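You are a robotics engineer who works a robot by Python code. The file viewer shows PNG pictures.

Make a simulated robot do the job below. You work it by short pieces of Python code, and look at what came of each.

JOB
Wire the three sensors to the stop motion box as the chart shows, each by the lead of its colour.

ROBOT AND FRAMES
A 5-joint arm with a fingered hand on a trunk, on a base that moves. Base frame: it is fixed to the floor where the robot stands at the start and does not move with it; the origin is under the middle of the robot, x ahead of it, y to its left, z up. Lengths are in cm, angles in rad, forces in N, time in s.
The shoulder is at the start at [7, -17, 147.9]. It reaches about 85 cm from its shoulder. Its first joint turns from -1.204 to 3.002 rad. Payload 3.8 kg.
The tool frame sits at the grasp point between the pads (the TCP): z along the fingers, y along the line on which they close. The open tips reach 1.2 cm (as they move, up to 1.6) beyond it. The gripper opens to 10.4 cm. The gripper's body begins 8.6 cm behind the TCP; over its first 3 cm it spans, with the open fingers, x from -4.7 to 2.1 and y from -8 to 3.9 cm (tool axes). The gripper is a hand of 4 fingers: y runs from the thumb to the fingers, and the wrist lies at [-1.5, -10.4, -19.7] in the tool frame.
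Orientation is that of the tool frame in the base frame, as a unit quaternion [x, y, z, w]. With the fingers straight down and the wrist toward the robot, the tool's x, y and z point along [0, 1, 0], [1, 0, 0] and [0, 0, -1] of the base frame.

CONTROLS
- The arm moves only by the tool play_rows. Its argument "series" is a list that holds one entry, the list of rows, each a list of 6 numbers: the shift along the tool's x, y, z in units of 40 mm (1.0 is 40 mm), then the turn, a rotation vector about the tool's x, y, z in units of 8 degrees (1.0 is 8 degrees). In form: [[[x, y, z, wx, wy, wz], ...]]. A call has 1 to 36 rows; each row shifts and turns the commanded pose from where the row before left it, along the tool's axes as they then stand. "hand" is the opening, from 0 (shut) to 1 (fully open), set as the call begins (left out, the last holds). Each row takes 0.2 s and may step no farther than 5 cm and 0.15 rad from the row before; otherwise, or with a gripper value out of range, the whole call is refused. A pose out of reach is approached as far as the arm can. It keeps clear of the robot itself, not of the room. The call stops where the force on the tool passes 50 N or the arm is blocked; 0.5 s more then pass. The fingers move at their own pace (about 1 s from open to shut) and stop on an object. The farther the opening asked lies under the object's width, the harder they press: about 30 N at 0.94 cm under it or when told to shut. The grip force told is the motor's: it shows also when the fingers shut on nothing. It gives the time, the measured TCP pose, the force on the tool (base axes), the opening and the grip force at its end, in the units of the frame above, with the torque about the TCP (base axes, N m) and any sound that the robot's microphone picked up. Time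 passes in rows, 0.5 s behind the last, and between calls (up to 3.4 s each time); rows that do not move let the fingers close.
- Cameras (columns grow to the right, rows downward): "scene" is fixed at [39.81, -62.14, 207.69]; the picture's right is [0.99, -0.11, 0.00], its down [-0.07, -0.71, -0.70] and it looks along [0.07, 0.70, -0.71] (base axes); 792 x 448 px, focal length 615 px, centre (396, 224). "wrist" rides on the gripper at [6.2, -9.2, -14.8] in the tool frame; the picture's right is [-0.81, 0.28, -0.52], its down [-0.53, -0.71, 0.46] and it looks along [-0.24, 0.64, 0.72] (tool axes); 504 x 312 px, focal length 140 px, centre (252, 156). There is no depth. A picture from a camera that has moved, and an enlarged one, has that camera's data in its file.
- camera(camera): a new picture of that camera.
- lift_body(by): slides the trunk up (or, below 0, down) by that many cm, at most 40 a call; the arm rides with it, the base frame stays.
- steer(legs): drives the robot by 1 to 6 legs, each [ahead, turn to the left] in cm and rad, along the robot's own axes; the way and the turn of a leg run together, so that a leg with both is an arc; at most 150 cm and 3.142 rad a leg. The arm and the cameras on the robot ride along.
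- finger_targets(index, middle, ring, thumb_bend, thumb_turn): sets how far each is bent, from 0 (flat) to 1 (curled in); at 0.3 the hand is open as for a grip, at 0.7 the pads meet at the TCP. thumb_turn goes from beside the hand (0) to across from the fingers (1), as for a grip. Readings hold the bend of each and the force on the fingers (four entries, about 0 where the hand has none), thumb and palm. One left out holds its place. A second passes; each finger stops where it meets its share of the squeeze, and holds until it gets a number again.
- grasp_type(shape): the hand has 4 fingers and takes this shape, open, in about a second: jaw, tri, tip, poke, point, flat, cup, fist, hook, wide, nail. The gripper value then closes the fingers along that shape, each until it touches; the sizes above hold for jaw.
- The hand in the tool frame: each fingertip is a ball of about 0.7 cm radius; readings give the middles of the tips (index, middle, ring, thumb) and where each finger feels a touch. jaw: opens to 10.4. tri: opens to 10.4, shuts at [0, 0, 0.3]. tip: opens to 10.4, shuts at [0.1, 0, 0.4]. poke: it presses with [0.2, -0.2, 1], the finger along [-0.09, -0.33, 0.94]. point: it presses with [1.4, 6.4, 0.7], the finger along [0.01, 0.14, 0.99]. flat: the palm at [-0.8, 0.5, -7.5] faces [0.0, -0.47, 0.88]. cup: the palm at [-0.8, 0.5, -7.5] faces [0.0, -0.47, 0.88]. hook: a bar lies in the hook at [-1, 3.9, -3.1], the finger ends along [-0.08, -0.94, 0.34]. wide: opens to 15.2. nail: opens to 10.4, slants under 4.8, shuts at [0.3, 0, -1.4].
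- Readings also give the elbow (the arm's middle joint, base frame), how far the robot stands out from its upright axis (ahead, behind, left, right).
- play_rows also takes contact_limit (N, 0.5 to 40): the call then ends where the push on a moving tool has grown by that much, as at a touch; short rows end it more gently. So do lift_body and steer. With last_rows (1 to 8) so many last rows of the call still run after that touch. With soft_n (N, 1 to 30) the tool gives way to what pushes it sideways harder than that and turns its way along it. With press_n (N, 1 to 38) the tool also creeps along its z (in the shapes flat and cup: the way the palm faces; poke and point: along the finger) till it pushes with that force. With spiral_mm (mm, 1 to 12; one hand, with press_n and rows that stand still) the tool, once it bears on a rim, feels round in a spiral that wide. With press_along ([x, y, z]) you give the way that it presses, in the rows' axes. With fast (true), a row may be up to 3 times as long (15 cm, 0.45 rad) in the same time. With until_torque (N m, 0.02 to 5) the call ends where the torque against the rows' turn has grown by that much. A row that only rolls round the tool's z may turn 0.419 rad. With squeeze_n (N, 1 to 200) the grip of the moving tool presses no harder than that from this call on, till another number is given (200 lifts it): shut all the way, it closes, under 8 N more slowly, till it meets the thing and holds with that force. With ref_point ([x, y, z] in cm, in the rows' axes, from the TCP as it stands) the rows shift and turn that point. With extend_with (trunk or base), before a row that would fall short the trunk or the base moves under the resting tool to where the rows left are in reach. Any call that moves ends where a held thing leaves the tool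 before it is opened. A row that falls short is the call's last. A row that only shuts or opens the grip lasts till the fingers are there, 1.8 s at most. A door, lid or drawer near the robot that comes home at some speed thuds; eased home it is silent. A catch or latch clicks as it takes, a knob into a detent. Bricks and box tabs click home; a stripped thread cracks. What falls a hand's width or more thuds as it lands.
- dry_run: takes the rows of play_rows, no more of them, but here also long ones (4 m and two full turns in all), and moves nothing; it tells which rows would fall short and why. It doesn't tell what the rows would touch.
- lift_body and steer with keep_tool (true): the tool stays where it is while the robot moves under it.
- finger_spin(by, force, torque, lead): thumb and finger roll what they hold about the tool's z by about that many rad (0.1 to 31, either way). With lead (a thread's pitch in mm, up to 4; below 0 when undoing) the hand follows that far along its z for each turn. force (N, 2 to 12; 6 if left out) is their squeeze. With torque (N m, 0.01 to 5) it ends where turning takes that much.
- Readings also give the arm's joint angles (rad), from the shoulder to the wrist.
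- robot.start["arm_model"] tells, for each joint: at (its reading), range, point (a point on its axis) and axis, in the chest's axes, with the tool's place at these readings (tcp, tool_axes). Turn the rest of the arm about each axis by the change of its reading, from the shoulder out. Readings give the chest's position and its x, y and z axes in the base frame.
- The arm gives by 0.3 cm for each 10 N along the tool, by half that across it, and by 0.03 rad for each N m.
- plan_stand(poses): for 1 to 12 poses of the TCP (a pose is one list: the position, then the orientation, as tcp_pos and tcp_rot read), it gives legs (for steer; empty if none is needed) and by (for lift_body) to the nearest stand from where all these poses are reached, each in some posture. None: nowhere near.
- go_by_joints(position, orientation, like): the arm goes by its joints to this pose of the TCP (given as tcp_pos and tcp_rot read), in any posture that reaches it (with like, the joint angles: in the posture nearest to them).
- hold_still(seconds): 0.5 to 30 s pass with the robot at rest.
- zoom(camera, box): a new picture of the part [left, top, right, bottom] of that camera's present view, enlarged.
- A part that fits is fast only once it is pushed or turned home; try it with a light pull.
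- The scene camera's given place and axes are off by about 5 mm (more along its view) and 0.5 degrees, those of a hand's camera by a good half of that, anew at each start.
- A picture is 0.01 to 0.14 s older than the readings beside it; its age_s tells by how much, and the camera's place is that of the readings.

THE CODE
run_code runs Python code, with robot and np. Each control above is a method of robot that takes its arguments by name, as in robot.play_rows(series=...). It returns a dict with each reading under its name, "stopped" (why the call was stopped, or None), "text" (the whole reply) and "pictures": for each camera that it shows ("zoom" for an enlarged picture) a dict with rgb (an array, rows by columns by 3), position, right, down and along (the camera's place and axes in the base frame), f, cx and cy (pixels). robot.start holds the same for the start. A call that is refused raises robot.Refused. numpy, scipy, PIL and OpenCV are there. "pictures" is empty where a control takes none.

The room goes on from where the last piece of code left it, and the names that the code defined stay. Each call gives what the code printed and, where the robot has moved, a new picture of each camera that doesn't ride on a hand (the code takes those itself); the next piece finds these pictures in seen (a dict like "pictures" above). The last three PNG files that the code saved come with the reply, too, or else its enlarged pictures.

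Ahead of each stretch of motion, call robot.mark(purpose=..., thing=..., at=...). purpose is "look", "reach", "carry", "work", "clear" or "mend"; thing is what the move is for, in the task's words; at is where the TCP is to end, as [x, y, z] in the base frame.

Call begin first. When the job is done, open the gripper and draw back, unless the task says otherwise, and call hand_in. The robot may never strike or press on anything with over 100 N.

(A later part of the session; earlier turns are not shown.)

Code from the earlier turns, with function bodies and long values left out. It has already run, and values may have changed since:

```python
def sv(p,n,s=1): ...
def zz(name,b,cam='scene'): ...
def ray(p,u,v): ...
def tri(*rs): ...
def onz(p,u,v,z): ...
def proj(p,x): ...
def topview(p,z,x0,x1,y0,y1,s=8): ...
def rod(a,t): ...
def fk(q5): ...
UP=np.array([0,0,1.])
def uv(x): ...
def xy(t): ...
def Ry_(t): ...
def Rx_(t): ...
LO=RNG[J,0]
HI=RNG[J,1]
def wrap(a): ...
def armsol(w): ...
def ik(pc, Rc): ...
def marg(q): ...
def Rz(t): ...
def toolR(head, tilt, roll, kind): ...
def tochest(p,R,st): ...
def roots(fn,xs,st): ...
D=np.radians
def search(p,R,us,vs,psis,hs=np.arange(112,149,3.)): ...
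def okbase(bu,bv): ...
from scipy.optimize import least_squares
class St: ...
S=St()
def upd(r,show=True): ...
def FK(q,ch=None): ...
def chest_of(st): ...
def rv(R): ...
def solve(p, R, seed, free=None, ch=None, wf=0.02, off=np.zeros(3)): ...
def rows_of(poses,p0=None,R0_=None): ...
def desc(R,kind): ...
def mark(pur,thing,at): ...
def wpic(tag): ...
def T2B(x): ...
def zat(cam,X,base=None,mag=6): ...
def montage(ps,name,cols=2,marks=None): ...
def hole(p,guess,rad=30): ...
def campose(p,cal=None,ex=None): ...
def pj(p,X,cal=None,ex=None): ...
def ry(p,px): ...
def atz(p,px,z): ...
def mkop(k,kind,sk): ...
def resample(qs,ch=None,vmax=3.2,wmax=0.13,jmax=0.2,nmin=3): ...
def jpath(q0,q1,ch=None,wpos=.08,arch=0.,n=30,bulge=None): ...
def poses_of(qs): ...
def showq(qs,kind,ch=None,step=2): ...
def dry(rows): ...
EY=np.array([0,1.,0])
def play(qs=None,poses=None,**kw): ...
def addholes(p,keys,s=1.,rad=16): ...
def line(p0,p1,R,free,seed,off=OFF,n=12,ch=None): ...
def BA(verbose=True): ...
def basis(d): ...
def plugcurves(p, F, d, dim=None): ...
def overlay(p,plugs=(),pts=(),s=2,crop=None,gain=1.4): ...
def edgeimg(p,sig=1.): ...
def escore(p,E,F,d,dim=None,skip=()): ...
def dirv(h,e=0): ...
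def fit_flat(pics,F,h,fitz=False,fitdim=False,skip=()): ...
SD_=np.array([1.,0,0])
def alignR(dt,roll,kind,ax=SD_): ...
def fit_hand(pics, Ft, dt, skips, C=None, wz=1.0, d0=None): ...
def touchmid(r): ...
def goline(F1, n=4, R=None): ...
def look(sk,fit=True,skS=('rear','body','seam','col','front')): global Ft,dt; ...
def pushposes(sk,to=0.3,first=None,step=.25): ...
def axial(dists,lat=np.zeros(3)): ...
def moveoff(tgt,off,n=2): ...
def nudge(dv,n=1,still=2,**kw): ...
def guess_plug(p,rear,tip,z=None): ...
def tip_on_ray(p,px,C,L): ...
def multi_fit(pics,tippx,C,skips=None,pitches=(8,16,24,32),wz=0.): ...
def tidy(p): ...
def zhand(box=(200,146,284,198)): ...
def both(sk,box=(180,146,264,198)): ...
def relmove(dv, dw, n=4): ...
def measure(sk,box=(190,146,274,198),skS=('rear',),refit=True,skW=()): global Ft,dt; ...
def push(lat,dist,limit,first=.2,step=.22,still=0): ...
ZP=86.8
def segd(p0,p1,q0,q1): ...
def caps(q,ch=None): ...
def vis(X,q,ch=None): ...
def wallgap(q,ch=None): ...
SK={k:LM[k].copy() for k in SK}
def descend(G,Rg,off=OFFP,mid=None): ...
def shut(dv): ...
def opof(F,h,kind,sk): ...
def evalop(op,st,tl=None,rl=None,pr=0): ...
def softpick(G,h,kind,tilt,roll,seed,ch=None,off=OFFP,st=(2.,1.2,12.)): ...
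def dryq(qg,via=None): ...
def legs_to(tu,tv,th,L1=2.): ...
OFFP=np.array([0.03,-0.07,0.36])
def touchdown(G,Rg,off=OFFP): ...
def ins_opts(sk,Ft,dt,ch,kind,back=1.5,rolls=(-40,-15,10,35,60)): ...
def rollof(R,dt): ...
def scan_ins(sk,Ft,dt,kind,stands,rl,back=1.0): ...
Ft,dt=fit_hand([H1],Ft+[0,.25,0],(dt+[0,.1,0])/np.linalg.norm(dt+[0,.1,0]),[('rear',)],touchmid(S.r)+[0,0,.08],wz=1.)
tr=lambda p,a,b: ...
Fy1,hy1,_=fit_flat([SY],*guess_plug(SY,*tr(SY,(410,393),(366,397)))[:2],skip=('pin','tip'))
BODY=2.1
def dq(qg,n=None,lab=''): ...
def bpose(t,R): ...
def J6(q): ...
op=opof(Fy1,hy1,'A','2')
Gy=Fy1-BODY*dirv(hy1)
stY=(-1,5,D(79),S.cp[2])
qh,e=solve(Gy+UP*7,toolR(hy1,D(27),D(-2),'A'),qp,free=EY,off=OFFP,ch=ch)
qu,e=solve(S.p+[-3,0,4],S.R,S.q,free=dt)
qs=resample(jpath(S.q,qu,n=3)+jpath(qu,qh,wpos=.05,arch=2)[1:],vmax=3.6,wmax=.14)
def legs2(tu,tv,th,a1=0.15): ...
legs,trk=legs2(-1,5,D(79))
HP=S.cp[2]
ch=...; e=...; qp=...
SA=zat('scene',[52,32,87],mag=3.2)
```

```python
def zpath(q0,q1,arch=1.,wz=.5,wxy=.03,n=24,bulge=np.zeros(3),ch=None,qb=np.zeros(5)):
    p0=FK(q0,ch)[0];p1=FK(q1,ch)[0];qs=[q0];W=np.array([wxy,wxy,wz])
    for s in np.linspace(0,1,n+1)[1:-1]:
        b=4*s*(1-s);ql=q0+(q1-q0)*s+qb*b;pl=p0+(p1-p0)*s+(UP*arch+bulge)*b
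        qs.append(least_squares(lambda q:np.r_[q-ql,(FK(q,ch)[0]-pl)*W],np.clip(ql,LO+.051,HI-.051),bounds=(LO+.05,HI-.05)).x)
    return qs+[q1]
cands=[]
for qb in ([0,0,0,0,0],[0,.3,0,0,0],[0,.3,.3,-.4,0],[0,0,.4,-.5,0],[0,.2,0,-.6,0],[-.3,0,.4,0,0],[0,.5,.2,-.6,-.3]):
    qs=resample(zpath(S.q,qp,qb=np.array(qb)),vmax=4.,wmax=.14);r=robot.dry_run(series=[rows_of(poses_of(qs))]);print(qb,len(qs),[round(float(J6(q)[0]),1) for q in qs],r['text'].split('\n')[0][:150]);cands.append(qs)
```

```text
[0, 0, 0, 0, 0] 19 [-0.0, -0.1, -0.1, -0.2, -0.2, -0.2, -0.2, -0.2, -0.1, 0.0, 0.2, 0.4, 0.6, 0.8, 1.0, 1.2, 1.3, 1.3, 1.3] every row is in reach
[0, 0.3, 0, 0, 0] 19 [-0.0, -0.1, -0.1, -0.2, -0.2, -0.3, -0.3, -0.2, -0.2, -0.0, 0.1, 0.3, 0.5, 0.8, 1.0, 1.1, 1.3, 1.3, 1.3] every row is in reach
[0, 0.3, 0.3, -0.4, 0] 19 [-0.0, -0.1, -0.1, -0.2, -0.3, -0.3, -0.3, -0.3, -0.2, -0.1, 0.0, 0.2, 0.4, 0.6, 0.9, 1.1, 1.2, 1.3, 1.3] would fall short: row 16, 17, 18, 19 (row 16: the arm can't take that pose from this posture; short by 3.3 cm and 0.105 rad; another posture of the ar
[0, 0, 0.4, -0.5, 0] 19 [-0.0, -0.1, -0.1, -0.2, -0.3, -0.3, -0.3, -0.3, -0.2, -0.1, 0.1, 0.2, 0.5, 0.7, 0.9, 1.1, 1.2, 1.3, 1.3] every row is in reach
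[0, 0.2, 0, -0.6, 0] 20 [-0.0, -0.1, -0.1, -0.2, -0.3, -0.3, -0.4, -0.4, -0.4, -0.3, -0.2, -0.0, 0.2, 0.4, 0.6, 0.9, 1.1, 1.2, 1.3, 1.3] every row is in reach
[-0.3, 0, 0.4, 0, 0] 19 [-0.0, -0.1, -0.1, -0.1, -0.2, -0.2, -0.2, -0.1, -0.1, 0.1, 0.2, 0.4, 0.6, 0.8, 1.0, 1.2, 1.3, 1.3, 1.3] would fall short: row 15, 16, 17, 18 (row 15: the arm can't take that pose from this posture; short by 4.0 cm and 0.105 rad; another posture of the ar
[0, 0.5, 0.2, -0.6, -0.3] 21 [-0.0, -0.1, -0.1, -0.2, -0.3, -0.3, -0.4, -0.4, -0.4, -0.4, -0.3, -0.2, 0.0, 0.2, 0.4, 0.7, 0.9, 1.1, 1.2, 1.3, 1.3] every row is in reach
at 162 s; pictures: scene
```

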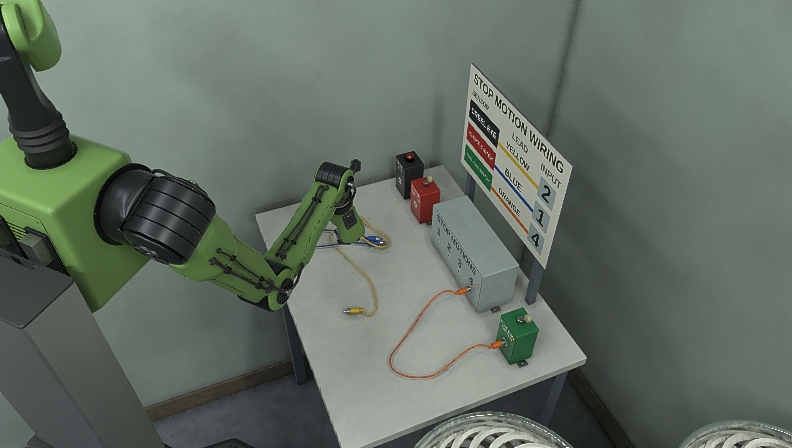

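```python
qs=cands[0];showq(qs,'A',step=3)
r=play(qs,hand=0.235);print(r['fingertips'])
if r['stopped'] is None and np.abs(S.q-qp).max()<.15:
    upd(robot.steer(legs=[[0,float(D(36.5))]]))
    p=wpic('y_hover');p['cam']='wrist';tidy(p);sv(np.clip(p['rgb']*1.3,0,255).astype('u1'),'w.png',2)
    Hy=tidy(zat('wrist',Fy1-dirv(hy1),p));montage([overlay(Hy,[(Fy1,dirv(hy1))],[Gy])],'m.png',1)
```

```text
[51.21 32.66 99.23] [-59.8, -37.4, 11.2] el [ 27.   8. 116.] wr [ 48.  27. 121.] [ 0.37  0.04  1.48 -1.7   1.89]
[56.19 27.6  98.97] [-42.3, -28.9, 33.5] el [ 26.   1. 114.] wr [ 47.  20. 118.] [ 0.17  0.17  1.63 -1.33  1.82]
[58.04 19.94 98.53] [-27.1, -12.7, 45.9] el [ 24. -10. 115.] wr [ 45.  10. 113.] [-0.09  0.37  1.72 -0.86  1.76]
[56.62 11.88 97.84] [-10.0, 2.4, 46.1] el [ 24. -20. 119.] wr [ 43.  -1. 110.] [-0.35  0.61  1.7  -0.38  1.7 ]
[53.2   3.33 96.86] [11.2, 9.6, 39.3] el [ 25. -26. 126.] wr [ 43. -13. 109.] [-0.59  0.86  1.59  0.07  1.63]
[48.37 -6.87 95.6 ] [29.7, 6.7, 32.3] el [ 28. -30. 133.] wr [ 44. -23. 110.] [-0.83  1.05  1.43  0.46  1.54]
[ 44.86 -13.94  94.77] [36.7, 1.9, 29.0] el [ 28. -30. 135.] wr [ 43. -29. 111.] [-0.97  1.11  1.32  0.62  1.48]
[ 44.86 -13.94  94.77] [36.7, 1.9, 29.0] el [ 28. -30. 135.] wr [ 43. -29. 111.] [-0.97  1.11  1.32  0.62  1.48]
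t 165.9 stop: None | p [ 44.62 -14.1   94.73] q [-0.97  1.11  1.31  0.63  1.48] chest [ -1.26   6.9  146.36] 42.4 | F [ 0.42 -0.34 -1.1 ] gap 2.51 grip 0.0 [0.0, 0.0, 0.1, 0.0, 0.1, 0.1]
    ["joints allow a turn about the tool's z of: [0.0, 0.0]"]
   err [-0.25 -0.16 -0.04] [-0.34  0.06 -0.01]
[[0.06, 1.87, 0.43], [-0.91, -0.28, -4.66], [-2.55, -0.83, -5.64], [0.09, -2.01, 0.27]]
t 168.2 stop: None | p [48.31 16.49 94.72] q [-0.97  1.11  1.32  0.63  1.48] chest [ -1.25   6.86 146.36] 78.0 | F [0.53 0.36 1.2 ] gap 2.51 grip 0.0 [0.0, 0.1, 0.1, 0.1, 0.1, 0.0]
at 168 s; pictures: scene, w.png, m.png
```

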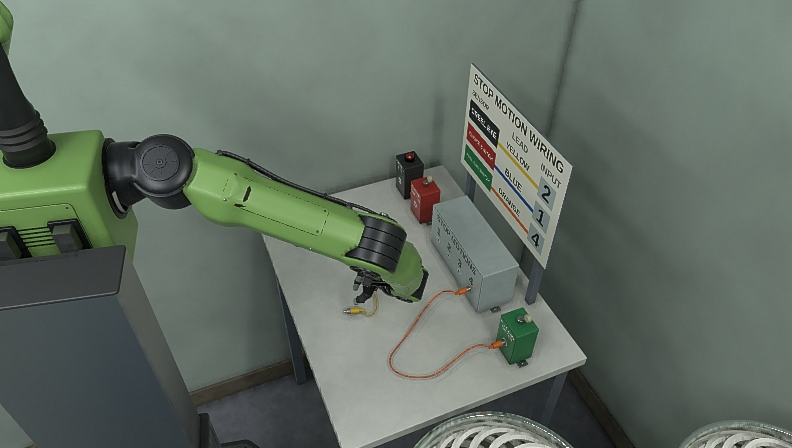

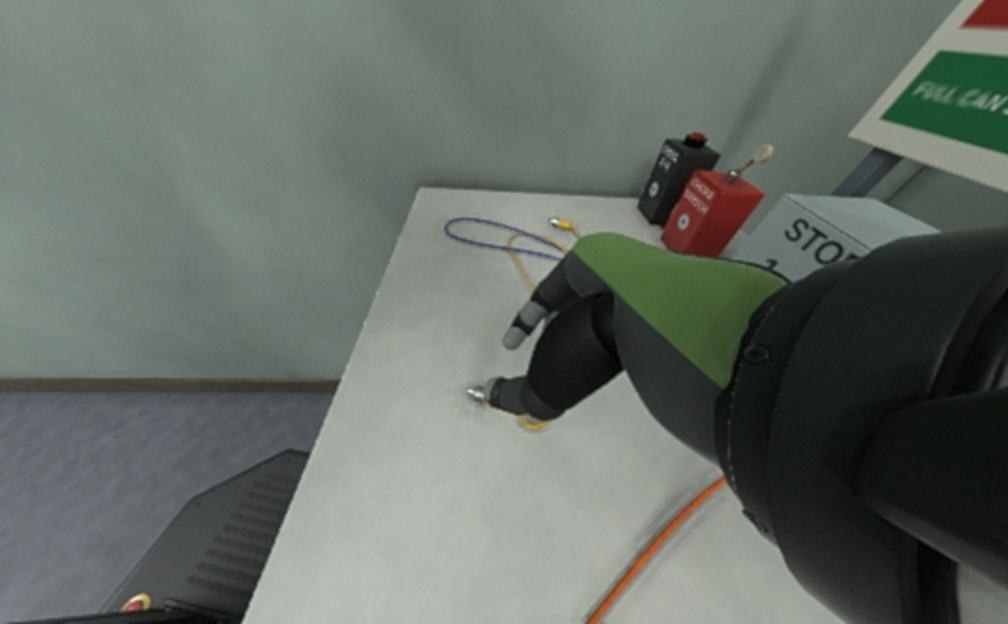

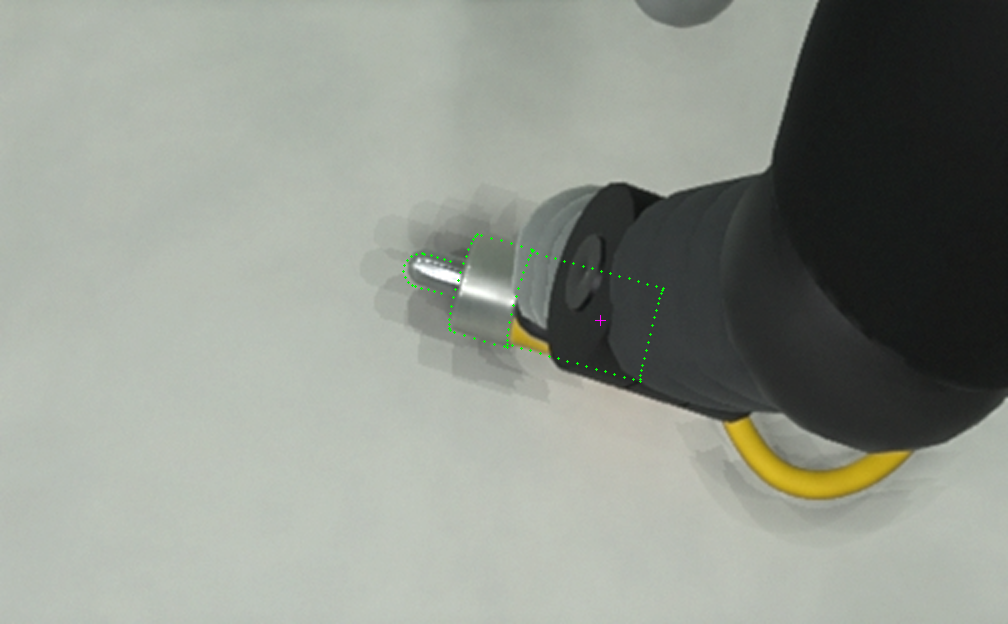

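```python
SY=zat('scene',Fy1);Fy1,hy1,_=fit_flat([SY],Fy1,hy1);print(Fy1,np.degrees(hy1));Gy=Fy1-BODY*dirv(hy1)
def centre(G,h,kind,tilt,roll,dz,off=OFFP,**kw):
    ch=(S.cp-[0,0,dz],S.cR)
    q,e=softpick(G,h,kind,tilt,roll,S.q,ch,off=off,st=(1,1,8));print('pick',q,e)
    qs=resample(jpath(S.q,q,wpos=.3,n=8),vmax=2.5);dry(rows_of(poses_of(qs)));play(qs,**kw);return q
dz=S.cp[2]-138.7
q=centre(Gy+UP*.1,hy1,'A',27,-1.5,dz)
upd(robot.lift_body(by=-float(dz-1.4)))
H0=zhand((206,152,290,204));F,h,_=fit_flat([H0],Fy1,hy1,skip=('rear',));print(F,np.degrees(h),'pinch-G',H0['tp']+H0['tR']@OFFP-(F-BODY*dirv(h)))
montage([overlay(H0,[(F,dirv(h))],[Gy])],'m.png',1)
```

```text
[46.14 18.31 86.8 ] 164.53426337131114
pick [-1.01  1.2   1.42  0.47  1.49] [-0.03  0.02 -2.52]
DRY: every row is in reach
fingertips at the last pose, as now bent (base frame): [[40.9, 33.0, 94.5], [43.9, 31.0, 98.8], [45.7, 30.6, 99.0], [40.9, 29.1, 94.7]]
t 169.2 stop: None | p [48.36 17.71 94.94] q [-1.02  1.2   1.42  0.47  1.5 ] chest [ -1.24   6.92 146.36] 77.9 | F [ 1.13  0.28 -0.1 ] gap 2.51 grip 0.1 [0.0, 0.0, 0.0, 0.0, 0.0, 0.1]
    ["joints allow a turn about the tool's z of: [0.0, 0.0]"]
   err [ 0.01 -0.07  0.07] [ 0.29 -0.19  0.07]
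t 170.5 stop: None | p [48.36 17.64 88.54] q [-1.01  1.19  1.43  0.46  1.49] chest [ -1.28   6.99 140.12] 78.0 | F [ 0.41 -0.02  0.  ] gap 2.51 grip 0.0 [0.0, 0.0, 0.1, 0.1, 0.0, 0.0]
[46.05 18.18 86.8 ] 167.3259406046934 pinch-G [ 0.04 -0.04  1.49]
at 170 s; pictures: scene, m.png
```

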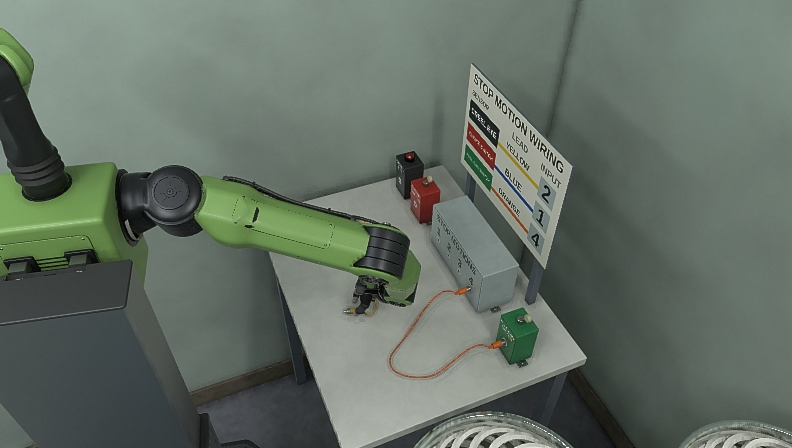

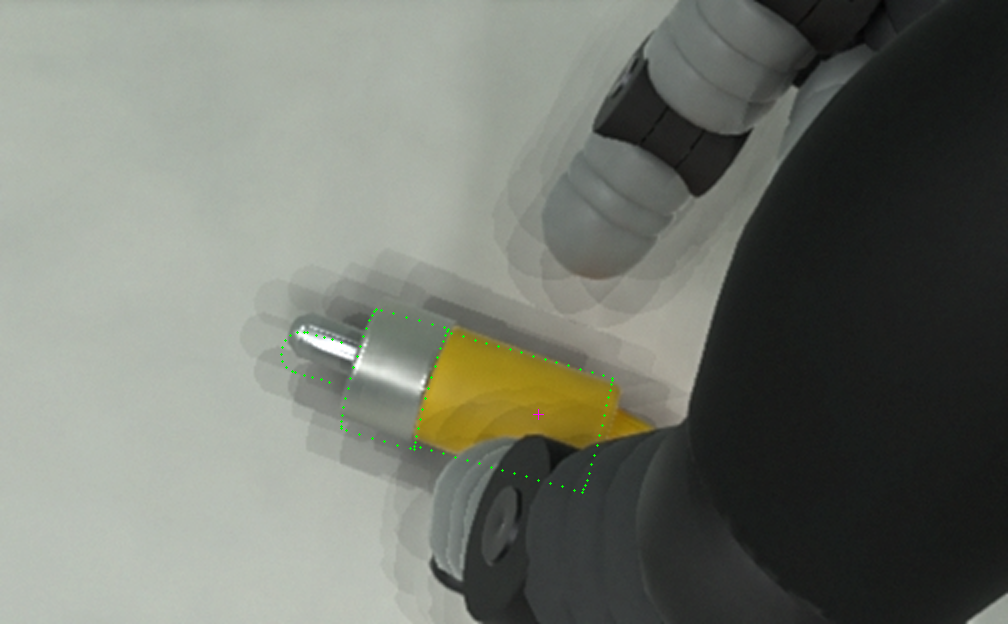

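```python
r=upd(robot.lift_body(by=-1.9,contact_limit=3))
ft=[S.p+S.R@np.array(t) for t in r['fingertips']];print('tips',ft[0],ft[3])
H0=zhand((206,152,290,204));F,h,_=fit_flat([H0],Fy1,hy1,skip=('rear',));print(F,np.degrees(h),'pinch-G',H0['tp']+H0['tR']@OFFP-(F-BODY*dirv(h)))
montage([overlay(H0,[(F,dirv(h))],[Gy])],'m.png',1)
Ft=H0['tR'].T@(F-H0['tp']);dt=H0['tR'].T@dirv(h);print(Ft,dt)
def plan_carry(sk,kind,rolls,back=3.5,up=2.5,arch=1.5,bulge=np.zeros(3),vmax=3.2,wmax=.13,wxy=.05):
    opts=ins_opts(sk,Ft,dt,(S.cp,S.cR),kind,back=back,rolls=rolls);qi=opts[0];print('ins',qi,rollof(FK(qi)[1],dt),vis(SK[sk]-SD_*(back-.7),qi),wallgap(qi))
    qu,_=solve(S.p+UP*up,S.R,S.q)
    for qb in ([0,0,0,0,0],[0,.15,0,0,0],[0,0,.2,-.25,0],[0,-.15,0,0,0],[0,.1,0,-.3,0],[.15,0,0,0,0],[0,0,-.15,0,0],[0,.2,.1,-.3,-.2]):
        qs=resample(jpath(S.q,qu,n=3)+zpath(qu,qi,arch=arch,qb=np.array(qb),bulge=bulge,wxy=wxy)[1:],vmax=vmax,wmax=wmax)
        if len(qs)>36: print('long',len(qs));continue
        t=robot.dry_run(series=[rows_of(poses_of(qs))])['text'].split('\n')[0]
        if t.startswith('every'): print(qb,len(qs),'ok');return qs
        print(qb,t[:120])
qs=plan_carry('2','A',(0,))
for q in qs[::2]:
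    t,R,pts=FK(q);d=R@dt;print(t,'plug head',round(np.degrees(np.arctan2(d[1],d[0]))),'pitch',round(np.degrees(np.arcsin(d[2]))),'tip z',round((t+R@(Ft+dt))[2],1),wallgap(q)[1],q)
```

```text
t 172.2 stop: the force on the tool changed by as much as was asked; the commanded pose is now the measured one | p [48.52 17.75 87.31] q [-1.01  1.2   1.42  0.47  1.49] chest [ -1.02   7.   138.81] 78.0 | F [ 0.9  -0.48  2.6 ] gap 2.55 grip 0.1 [3.1, 0.0, 0.1, 0.0, 0.0, 0.0]
    ['touch: [[-0.5, 2.02, 1.09], -, -, -]', 'stopped: the force on the tool changed by as much as was asked; the commanded pose is now the measured one']
tips [48.79 19.6  86.9 ] [47.79 15.86 87.15]
[46.16 18.27 86.8 ] 166.45698420369715 pinch-G [0.02 0.   0.19]
[ 1.88 -0.14  1.42] [ 0.91 -0.03  0.41]
ins [ 0.28  0.76  0.89 -1.76  2.64] -5.964589208957988 ('palm2', np.float64(2.5)) (np.float64(23.1), np.float64(8.4))
[0, 0, 0, 0, 0] 27 ok
[48.58 17.79 88.08] plug head 168 pitch 2 tip z 87.7 4.5 [-1.03  1.22  1.41  0.53  1.52]
[50.77 20.43 90.32] plug head 165 pitch 5 tip z 90.1 6.4 [-1.    1.3   1.36  0.58  1.69]
[55.32 24.79 91.03] plug head 153 pitch 3 tip z 90.7 7.4 [-0.9   1.31  1.35  0.4   1.84]
[60.1  27.83 91.45] plug head 139 pitch -2 tip z 90.8 8.4 [-0.81  1.3   1.38  0.14  1.95]
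[63.95 28.89 91.7 ] plug head 125 pitch -6 tip z 90.8 9.1 [-0.74  1.27  1.42 -0.15  2.01]
[66.81 28.49 91.92] plug head 111 pitch -9 tip z 90.9 9.6 [-0.67  1.22  1.46 -0.43  2.07]
[68.94 27.44 92.07] plug head 96 pitch -8 tip z 91.1 9.8 [-0.59  1.15  1.48 -0.68  2.13]
[70.5  26.28 92.15] plug head 81 pitch -6 tip z 91.3 9.7 [-0.48  1.07  1.46 -0.89  2.18]
[71.77 25.2  92.21] plug head 66 pitch -3 tip z 91.5 9.5 [-0.36  1.    1.42 -1.09  2.24]
[72.48 24.2  92.19] plug head 52 pitch -1 tip z 91.6 9.3 [-0.22  0.94  1.34 -1.27  2.3 ]
[72.64 23.32 92.14] plug head 37 pitch 0 tip z 91.6 9.1 [-0.08  0.88  1.24 -1.44  2.37]
[72.09 22.64 92.03] plug head 23 pitch 0 tip z 91.5 9.0 [ 0.07  0.83  1.11 -1.58  2.45]
[70.78 22.26 91.78] plug head 8 pitch 0 tip z 91.2 8.7 [ 0.21  0.79  0.97 -1.7   2.56]
[69.71 22.24 91.53] plug head 0 pitch 0 tip z 91.0 8.4 [ 0.28  0.76  0.89 -1.76  2.64]
at 172 s; pictures: scene, m.png
```

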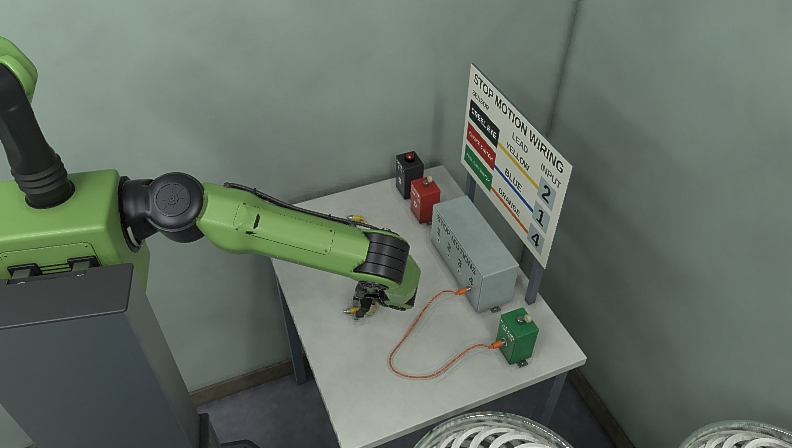

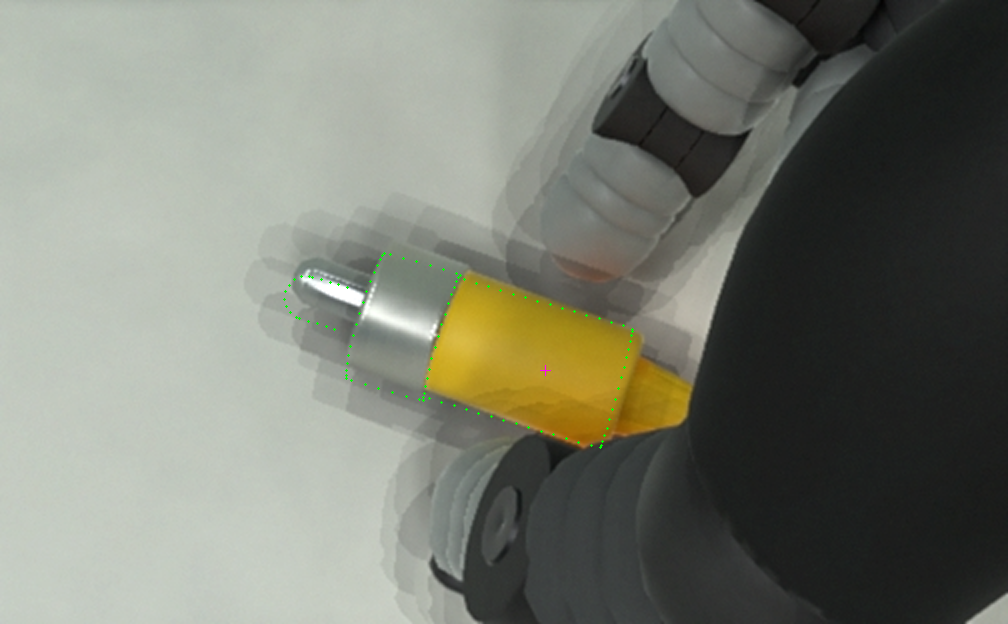

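```python
from PIL import Image
p=robot.camera(camera='scene')['pictures']['scene']
Image.fromarray(p['rgb']).resize((1584,896),Image.LANCZOS).save('a.png')
w=robot.camera(camera='wrist')['pictures']['wrist']
Image.fromarray(w['rgb']).resize((1512,936),Image.LANCZOS).save('b.png')
```

```text
at 172 s; pictures: a.png, b.png
```

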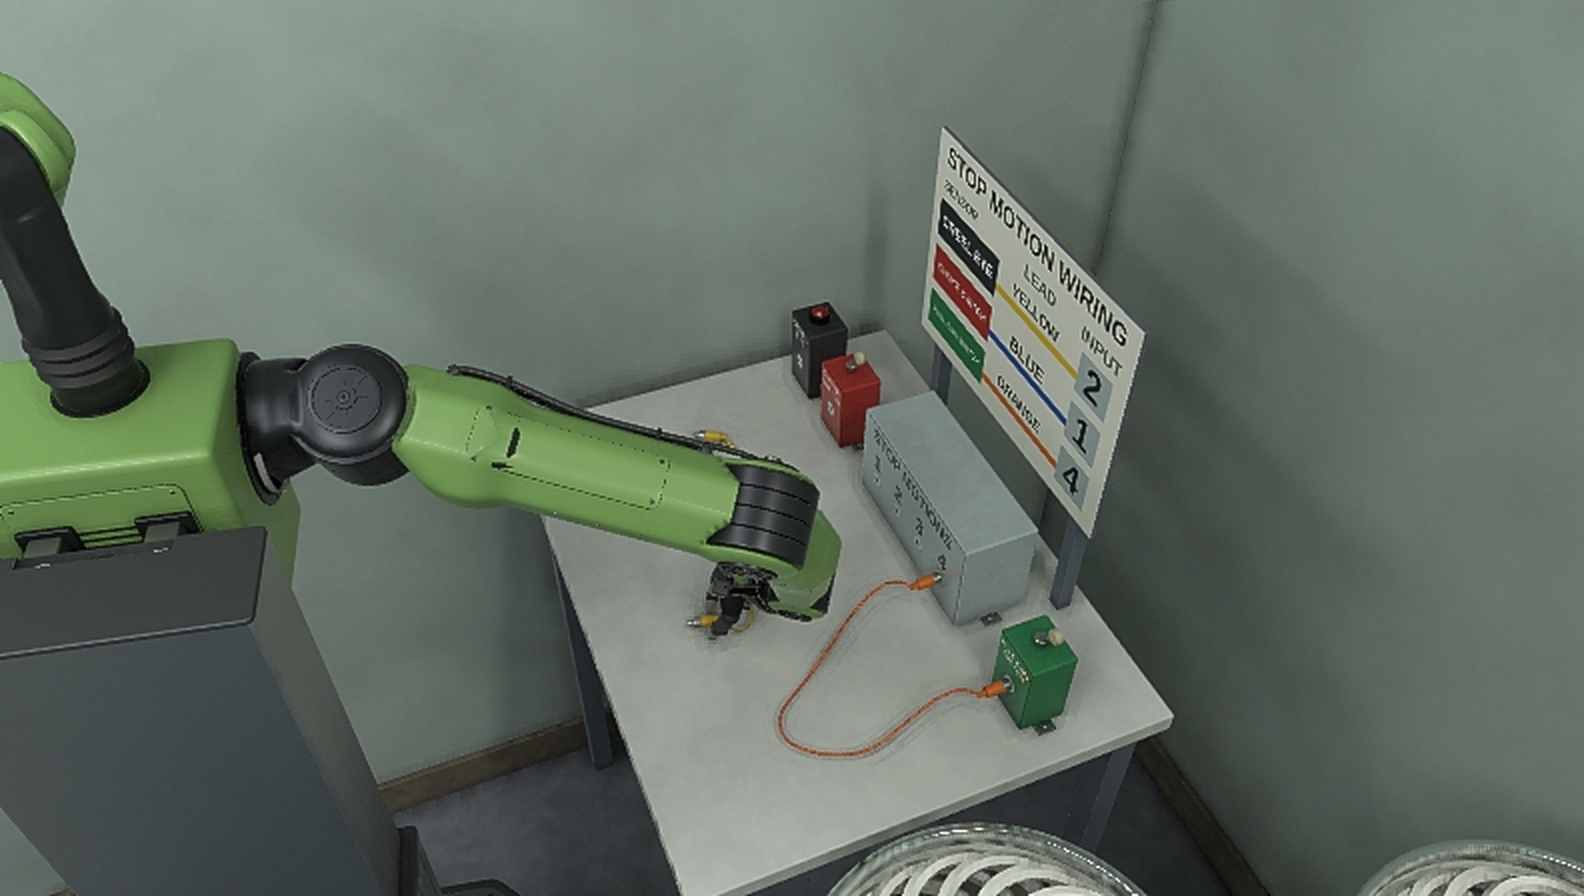

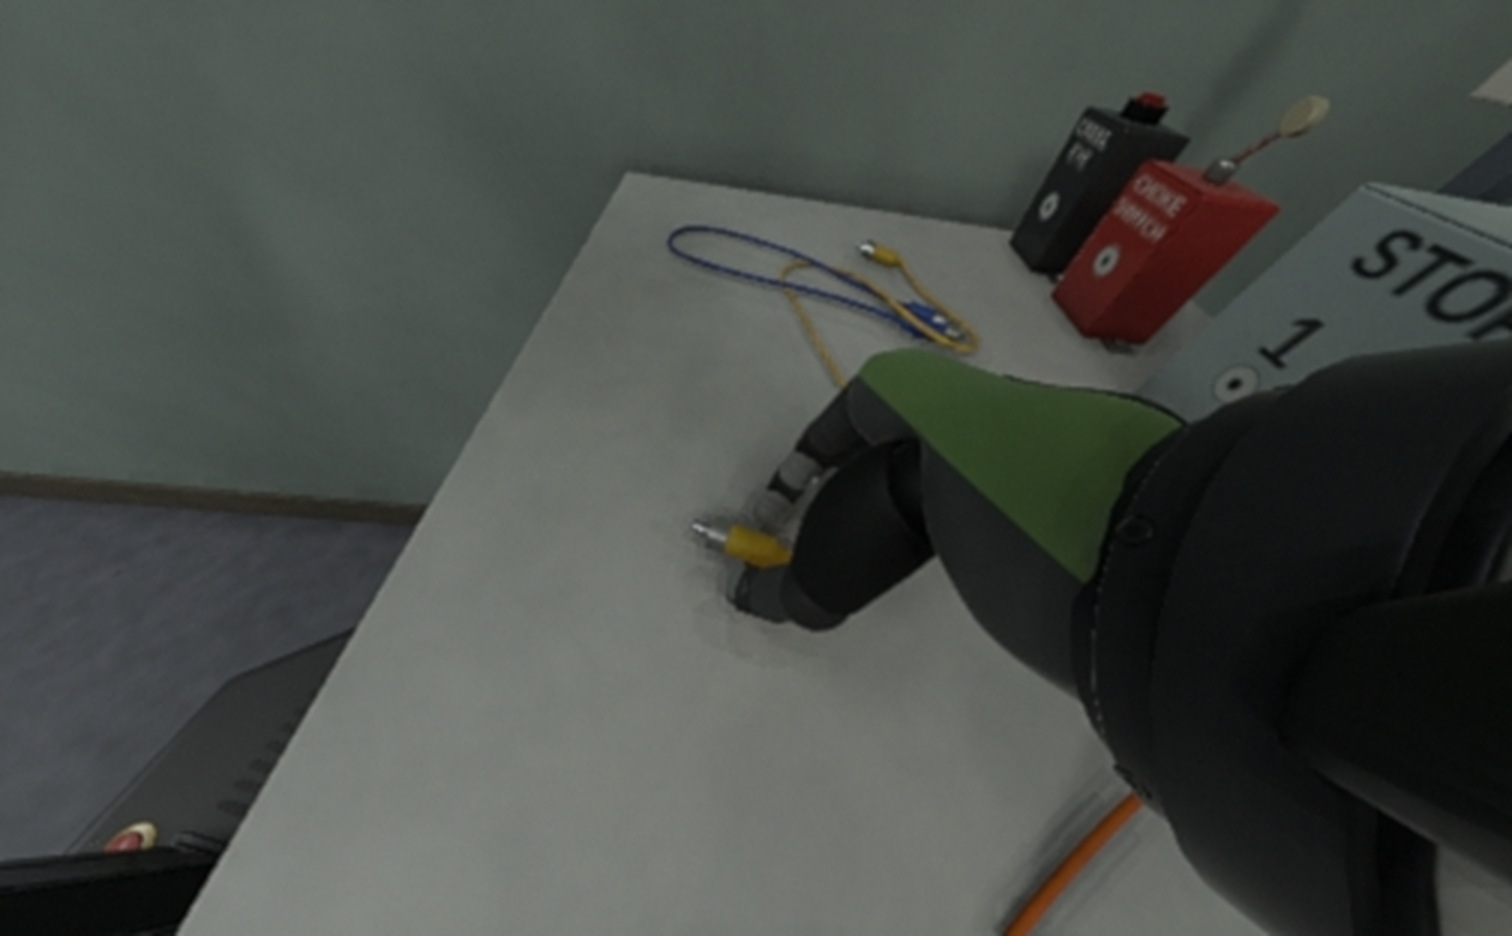

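```python
Hh=zhand((200,146,284,198));Sc=zat('scene',np.array([47.5,18,86.8]))
F1,h1,_=fit_flat([Hh,Sc],np.array([46.2,18.3,ZP]),D(165));print(F1,np.degrees(h1))
montage([overlay(Hh,[(F1,dirv(h1))],s=2),overlay(Sc,[(F1,dirv(h1))],s=2,crop=(F1,700,500))],'m.png',2)
Ft=S.R.T@(F1-S.p);dt=S.R.T@dirv(h1);print(Ft,dt,desc(S.R,'A'))
BOXES={'box':((75.5,4.5,86),(87,34,98)),'red':((75.6,40,86),(81,46.5,102)),'blk':((75.6,51,86),(81,57.5,102)),'grn':((75.4,-10,86),(81,-3.5,101)),'chart':((88,0,86),(92,50,130)),'op4':((69,9,87),(75.5,11.3,92)),'wall':((0,62.5,0),(120,80,200))}
def clear(q,ch=None,skip=()):
    o={}
    for k,(a,b,r) in caps(q,ch).items():
        P=np.linspace(a,b,12)
        for n,(lo,hi) in BOXES.items():
            if n in skip: continue
            d=np.linalg.norm(np.maximum(0,np.maximum(np.array(lo)-P,P-np.array(hi))),axis=1).min()-r;o[(k,n)]=d
        if k not in('thumb','ring'): o[(k,'table')]=P[:,2].min()-r-86
    k=min(o,key=o.get);return k,round(float(o[k]),1)
def showc(qs,kind,step=2,ch=None):
    for q in list(qs[::step])+[qs[-1]]:
        t,R,pts=FK(q,ch);d=R@dt;print(t.round(1),'plug',round(np.degrees(np.arctan2(d[1],d[0]))),round(np.degrees(np.arcsin(d[2]))),q,clear(q,ch))
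qs=plan_carry('2','A',(0,),bulge=np.array([-5,-1,0]),wxy=.06)
showc(qs,'A')
```

```text
[46.18 18.26 86.8 ] 166.38564657274054
[ 1.97 -0.12  1.46] [ 0.91 -0.03  0.42] {'yhead': np.float64(74.5), 'yroll': np.float64(-1.4), 'tilt': np.float64(24.5)}
ins [ 0.28  0.76  0.9  -1.76  2.64] -6.009402957372335 ('palm2', np.float64(2.5)) (np.float64(23.1), np.float64(8.4))
[0, 0, 0, 0, 0] 28 ok
[48.6 17.8 88.1] plug 168 2 [-1.03  1.22  1.41  0.53  1.52] (('palm1', 'table'), 4.5)
[49.4 20.4 90.5] plug 163 9 [-1.01  1.3   1.38  0.59  1.74] (('palm1', 'table'), 6.2)
[52.7 25.5 91.4] plug 149 8 [-0.91  1.31  1.41  0.41  1.95] (('palm1', 'table'), 7.0)
[56.6 29.1 91.6] plug 137 2 [-0.84  1.31  1.48  0.1   2.05] (('palm1', 'table'), 8.0)
[59.2 29.9 91.5] plug 126 -6 [-0.8   1.3   1.58 -0.26  2.06] (('palm1', 'table'), 8.8)
[61.3 29.  91.8] plug 114 -12 [-0.76  1.26  1.66 -0.6   2.08] (('palm1', 'box'), 9.3)
[63.  27.2 92. ] plug 99 -13 [-0.69  1.18  1.7  -0.85  2.12] (('palm1', 'box'), 8.8)
[64.7 25.8 92.1] plug 85 -11 [-0.6   1.1   1.68 -1.05  2.18] (('palm2', 'box'), 8.2)
[66.3 24.7 92.2] plug 70 -8 [-0.48  1.02  1.63 -1.23  2.23] (('palm2', 'box'), 7.2)
[67.6 23.8 92.2] plug 56 -6 [-0.34  0.94  1.55 -1.39  2.28] (('palm2', 'box'), 6.5)
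[68.5 23.  92.1] plug 42 -5 [-0.19  0.88  1.43 -1.55  2.33] (('palm2', 'box'), 6.0)
[68.9 22.3 92.1] plug 28 -5 [-0.03  0.83  1.28 -1.68  2.39] (('palm2', 'box'), 6.0)
[69.2 22.  91.9] plug 14 -4 [ 0.12  0.79  1.1  -1.76  2.48] (('palm2', 'box'), 6.1)
[69.5 22.2 91.6] plug 2 -1 [ 0.26  0.77  0.93 -1.77  2.62] (('thumb', 'box'), 5.5)
[69.6 22.3 91.5] plug 0 0 [ 0.28  0.76  0.9  -1.76  2.64] (('thumb', 'box'), 5.4)
at 172 s; pictures: scene
```

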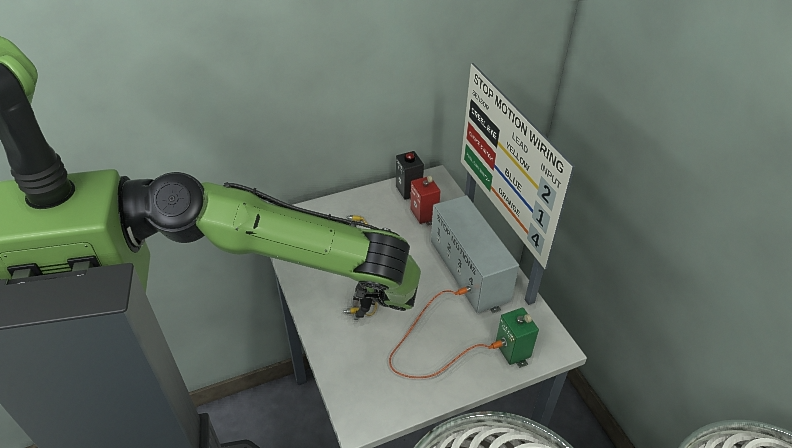

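```python
def shut(dv,n=8,rows=6):
    q,e=solve(S.p+dv,S.R,S.q,free=EY);t0,Ra,_=FK(S.q);t1,Rb,_=FK(q)
    r=play(poses=[(S.p+dv,S.R@Ra.T@Rb)]*rows,hand=0.0,squeeze_n=n);print(r['fingertips'][0],r['fingertips'][3],r.get('touch'));return r
mark('reach','yellow lead, first plug',S.p)
r=shut(np.array([0,0,.05]),9,5)
if 0.9<r['finger_gap']<1.6:
    mark('carry','yellow lead to input 2',FK(qs[-1])[0])
    r=play(qs)
    print(r['fingertips'][0],r['fingertips'][3],r.get('touch'))
    rel,dw,Hh,Sc=measure('2')
else: print('gap?')
```

```text
t 173.6 stop: None | p [48.36 17.75 87.35] q [-1.01  1.2   1.42  0.48  1.5 ] chest [ -1.05   7.01 138.8 ] 78.0 | F [ 0.16 -0.15  0.8 ] gap 1.18 grip 9.3 [7.2, 0.0, 0.1, 0.1, 7.2, 0.0]
    ['mean force: [0.08, -0.15, 0.1]', 'touch: [[0.2, 0.51, 0.36], -, -, [-0.05, -0.86, 0.3]]', "joints allow a turn about the tool's z of: [0.0, 0.0]"]
   err [-0.16 -0.   -0.01] [ 0.42 -0.09  0.07]
[0.18, 1.07, 0.47] [0.0, -1.33, 0.22] [[0.2, 0.51, 0.36], None, None, [-0.05, -0.86, 0.3]]
t 175.3 stop: None | p [51.86 24.76 91.09] q [-0.93  1.3   1.4   0.44  1.92] chest [ -1.05   7.01 138.8 ] 78.0 | F [ 0.3  -0.72  0.4 ] gap 1.15 grip 8.5 [7.2, 0.1, 0.0, 0.0, 7.0, 0.0]
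    ['touch: [[0.04, 0.59, 0.42], -, -, [-0.07, -0.89, 0.26]]', "out of reach, approached as far as the arm can: row 5 (row 5: the arm can't take that pose from this posture; short by 1.2 cm and 0.035 rad)", "joints allow a turn about the tool's z of: [0.0, 0.0]"]
   err [-17.73   2.48  -0.44] [  77.31    2.87 -131.57]
[0.15, 0.96, 0.47] [0.0, -1.33, 0.22] [[0.04, 0.59, 0.42], None, None, [-0.07, -0.89, 0.26]]
Traceback (most recent call last):
  File "code104", line 10, in <module>
    rel,dw,Hh,Sc=measure('2')
                 ~~~~~~~^^^^^
  File "code57", line 13, in measure
    hh=hole(Hh,pj(Hh,X),18);hs=hole(Sc,pj(Sc,X),12)
  File "code19", line 23, in hole
    for th in np.linspace(c.min()+10,c.max()-10,14):
                          ~~~~~^^
ValueError: zero-size array to reduction operation minimum which has no identity
at 175 s; pictures: scene, 356_zoom.png, 358_zoom.png
```

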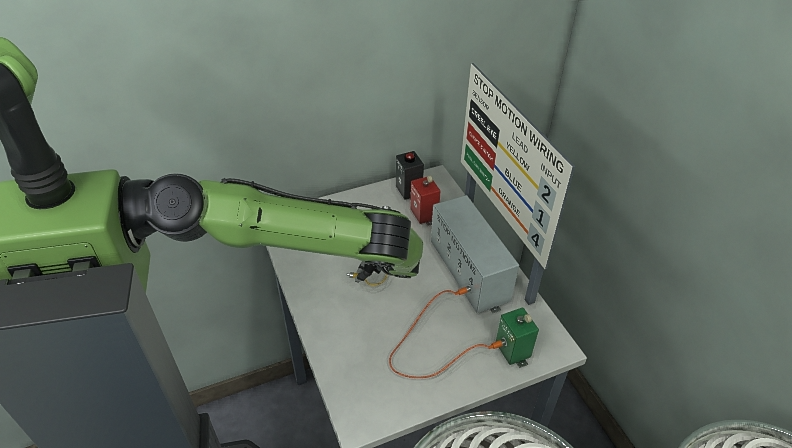

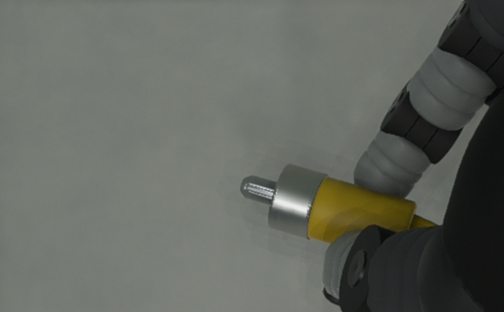

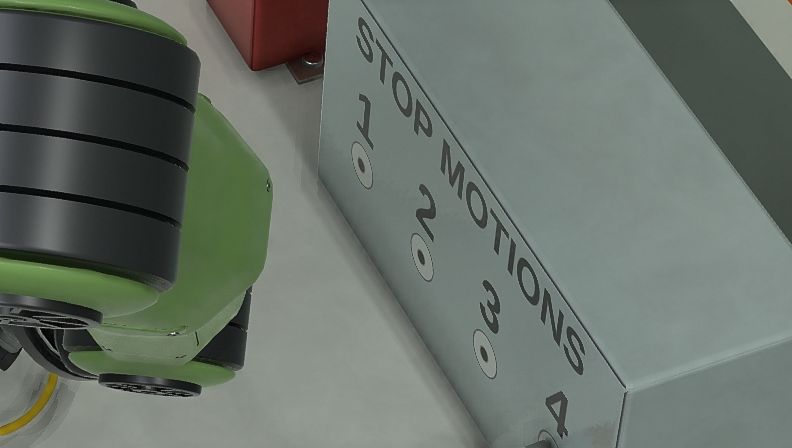

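```python
Hh=zhand((200,146,284,198));Sc=zat('scene',S.p+S.R@Ft)
Ft,dt=fit_hand([Hh,Sc],Ft,dt,[(),()],touchmid(S.r),wz=.5);print(Ft,dt)
Fw=S.p+S.R@Ft;dw=S.R@dt
sv(overlay(Hh,[(Fw,dw)],s=2),'m1.png');sv(overlay(Sc,[(Fw,dw)],s=2,crop=(Fw,700,500)),'m2.png')
def plan2(qi,arch=1.,bulge=np.zeros(3),wxy=.06,vmax=3.2,wmax=.13,qbs=None,need=2):
    for qb in qbs or ([0,0,0,0,0],[0,-.1,0,0,0],[0,.1,0,0,0],[0,0,.2,-.25,0],[0,.1,0,-.3,0],[.15,0,0,0,0],[0,0,-.15,0,0],[0,.2,.1,-.3,-.2]):
        qs=resample(zpath(S.q,qi,arch=arch,qb=np.array(qb),bulge=np.array(bulge),wxy=wxy),vmax=vmax,wmax=wmax)
        if len(qs)>36: print('long',len(qs));continue
        ts=[robot.dry_run(series=[rows_of(poses_of(qs))])['text'].split('\n')[0] for _ in range(need)]
        if all(t.startswith('every') for t in ts): print(qb,len(qs),'ok');return qs
        print(qb,ts[0][:150])
qi=ins_opts('2',Ft,dt,(S.cp,S.cR),'A',back=3.5,rolls=(0,))[0];print(qi,rollof(FK(qi)[1],dt))
qs=plan2(qi,bulge=[-3,-1,0]);showc(qs,'A')
```

```text
[ 1.87 -0.22  1.31] [0.86 0.03 0.51]
[ 0.14  0.77  1.05 -1.72  2.74] -4.009902112208025
[0, 0, 0, 0, 0] 23 ok
[52.5 25.3 91.3] plug 146 2 [-0.92  1.3   1.41  0.41  1.96] (('palm1', 'table'), 6.9)
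[55.5 28.3 91.7] plug 134 1 [-0.86  1.31  1.44  0.21  2.12] (('palm1', 'table'), 7.4)
[59.  30.3 91.9] plug 120 -3 [-0.8   1.29  1.5  -0.08  2.21] (('palm1', 'table'), 8.2)
[61.5 30.2 92. ] plug 107 -7 [-0.75  1.26  1.58 -0.4   2.26] (('palm1', 'box'), 8.5)
[63.5 29.  92. ] plug 93 -8 [-0.69  1.19  1.62 -0.67  2.31] (('palm1', 'box'), 7.9)
[65.3 27.6 92.1] plug 79 -7 [-0.6   1.11  1.63 -0.9   2.36] (('palm2', 'box'), 7.3)
[66.7 26.3 92. ] plug 64 -5 [-0.5   1.03  1.6  -1.1   2.42] (('palm2', 'box'), 6.6)
[68.  25.1 92. ] plug 50 -3 [-0.37  0.95  1.54 -1.28  2.47] (('palm2', 'box'), 6.1)
[68.9 24.1 91.9] plug 36 -1 [-0.23  0.89  1.45 -1.44  2.52] (('palm2', 'box'), 6.0)
[69.5 23.1 91.7] plug 22 -1 [-0.09  0.84  1.31 -1.58  2.58] (('palm2', 'box'), 6.0)
[69.7 22.3 91.5] plug 8 -1 [ 0.06  0.79  1.15 -1.69  2.67] (('thumb', 'box'), 5.9)
[69.7 22.  91.2] plug 0 0 [ 0.14  0.77  1.05 -1.72  2.74] (('thumb', 'box'), 5.5)
[69.7 22.  91.2] plug 0 0 [ 0.14  0.77  1.05 -1.72  2.74] (('thumb', 'box'), 5.5)
at 175 s; pictures: scene, m1.png, m2.png
```

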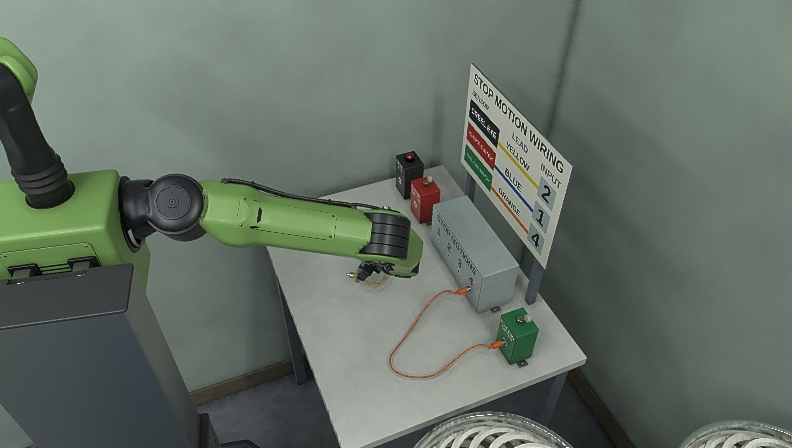

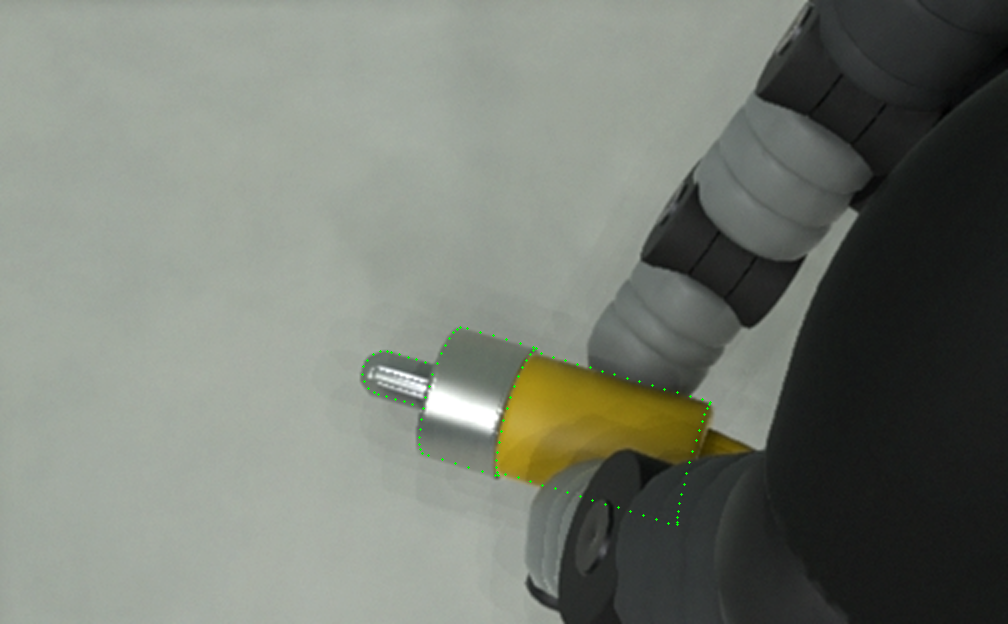

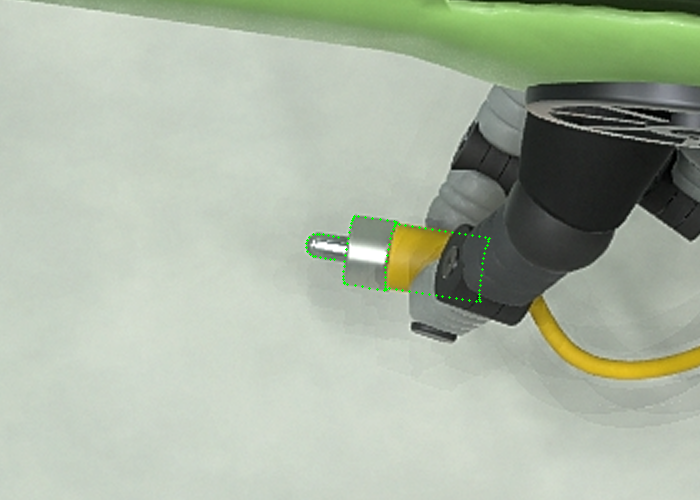

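```python
r=play(qs)
if 'out of reach' in r['text']:
    qs=plan2(qi,arch=.3)
    if qs is not None: r=play(qs)
print(r['fingertips'][0],r['fingertips'][3],r.get('touch'))
try: rel,dw,Hh,Sc=measure('2')
except Exception as e: print(e)
```

```text
t 180.9 stop: None | p [69.85 21.65 91.59] q [ 0.14  0.78  1.06 -1.72  2.73] chest [ -1.05   7.   138.8 ] 78.0 | F [ 0.5   0.27 -0.3 ] gap 1.07 grip 8.6 [7.1, 0.1, 0.0, 0.2, 6.7, 0.0]
    ['touch: [[0.2, 0.57, 0.38], -, -, [0.02, -0.79, 0.34]]', "joints allow a turn about the tool's z of: [0.0, 0.0]"]
   err [ 0.11 -0.32  0.38] [-0.3   0.24 -0.2 ]
[0.22, 1.06, 0.45] [0.05, -1.35, 0.15] [[0.2, 0.57, 0.38], None, None, [0.02, -0.79, 0.34]]
socket here [ 0.02 -0.03  0.  ] [0.02, 0.02]
Ft [ 1.9  -0.07  1.54] [0.86 0.01 0.5 ] collar-socket [-3.26 -0.41  0.19] vs map [-3.24 -0.44  0.19] dir [1.   0.02 0.01]
at 181 s; pictures: scene, m.png, s.png
```

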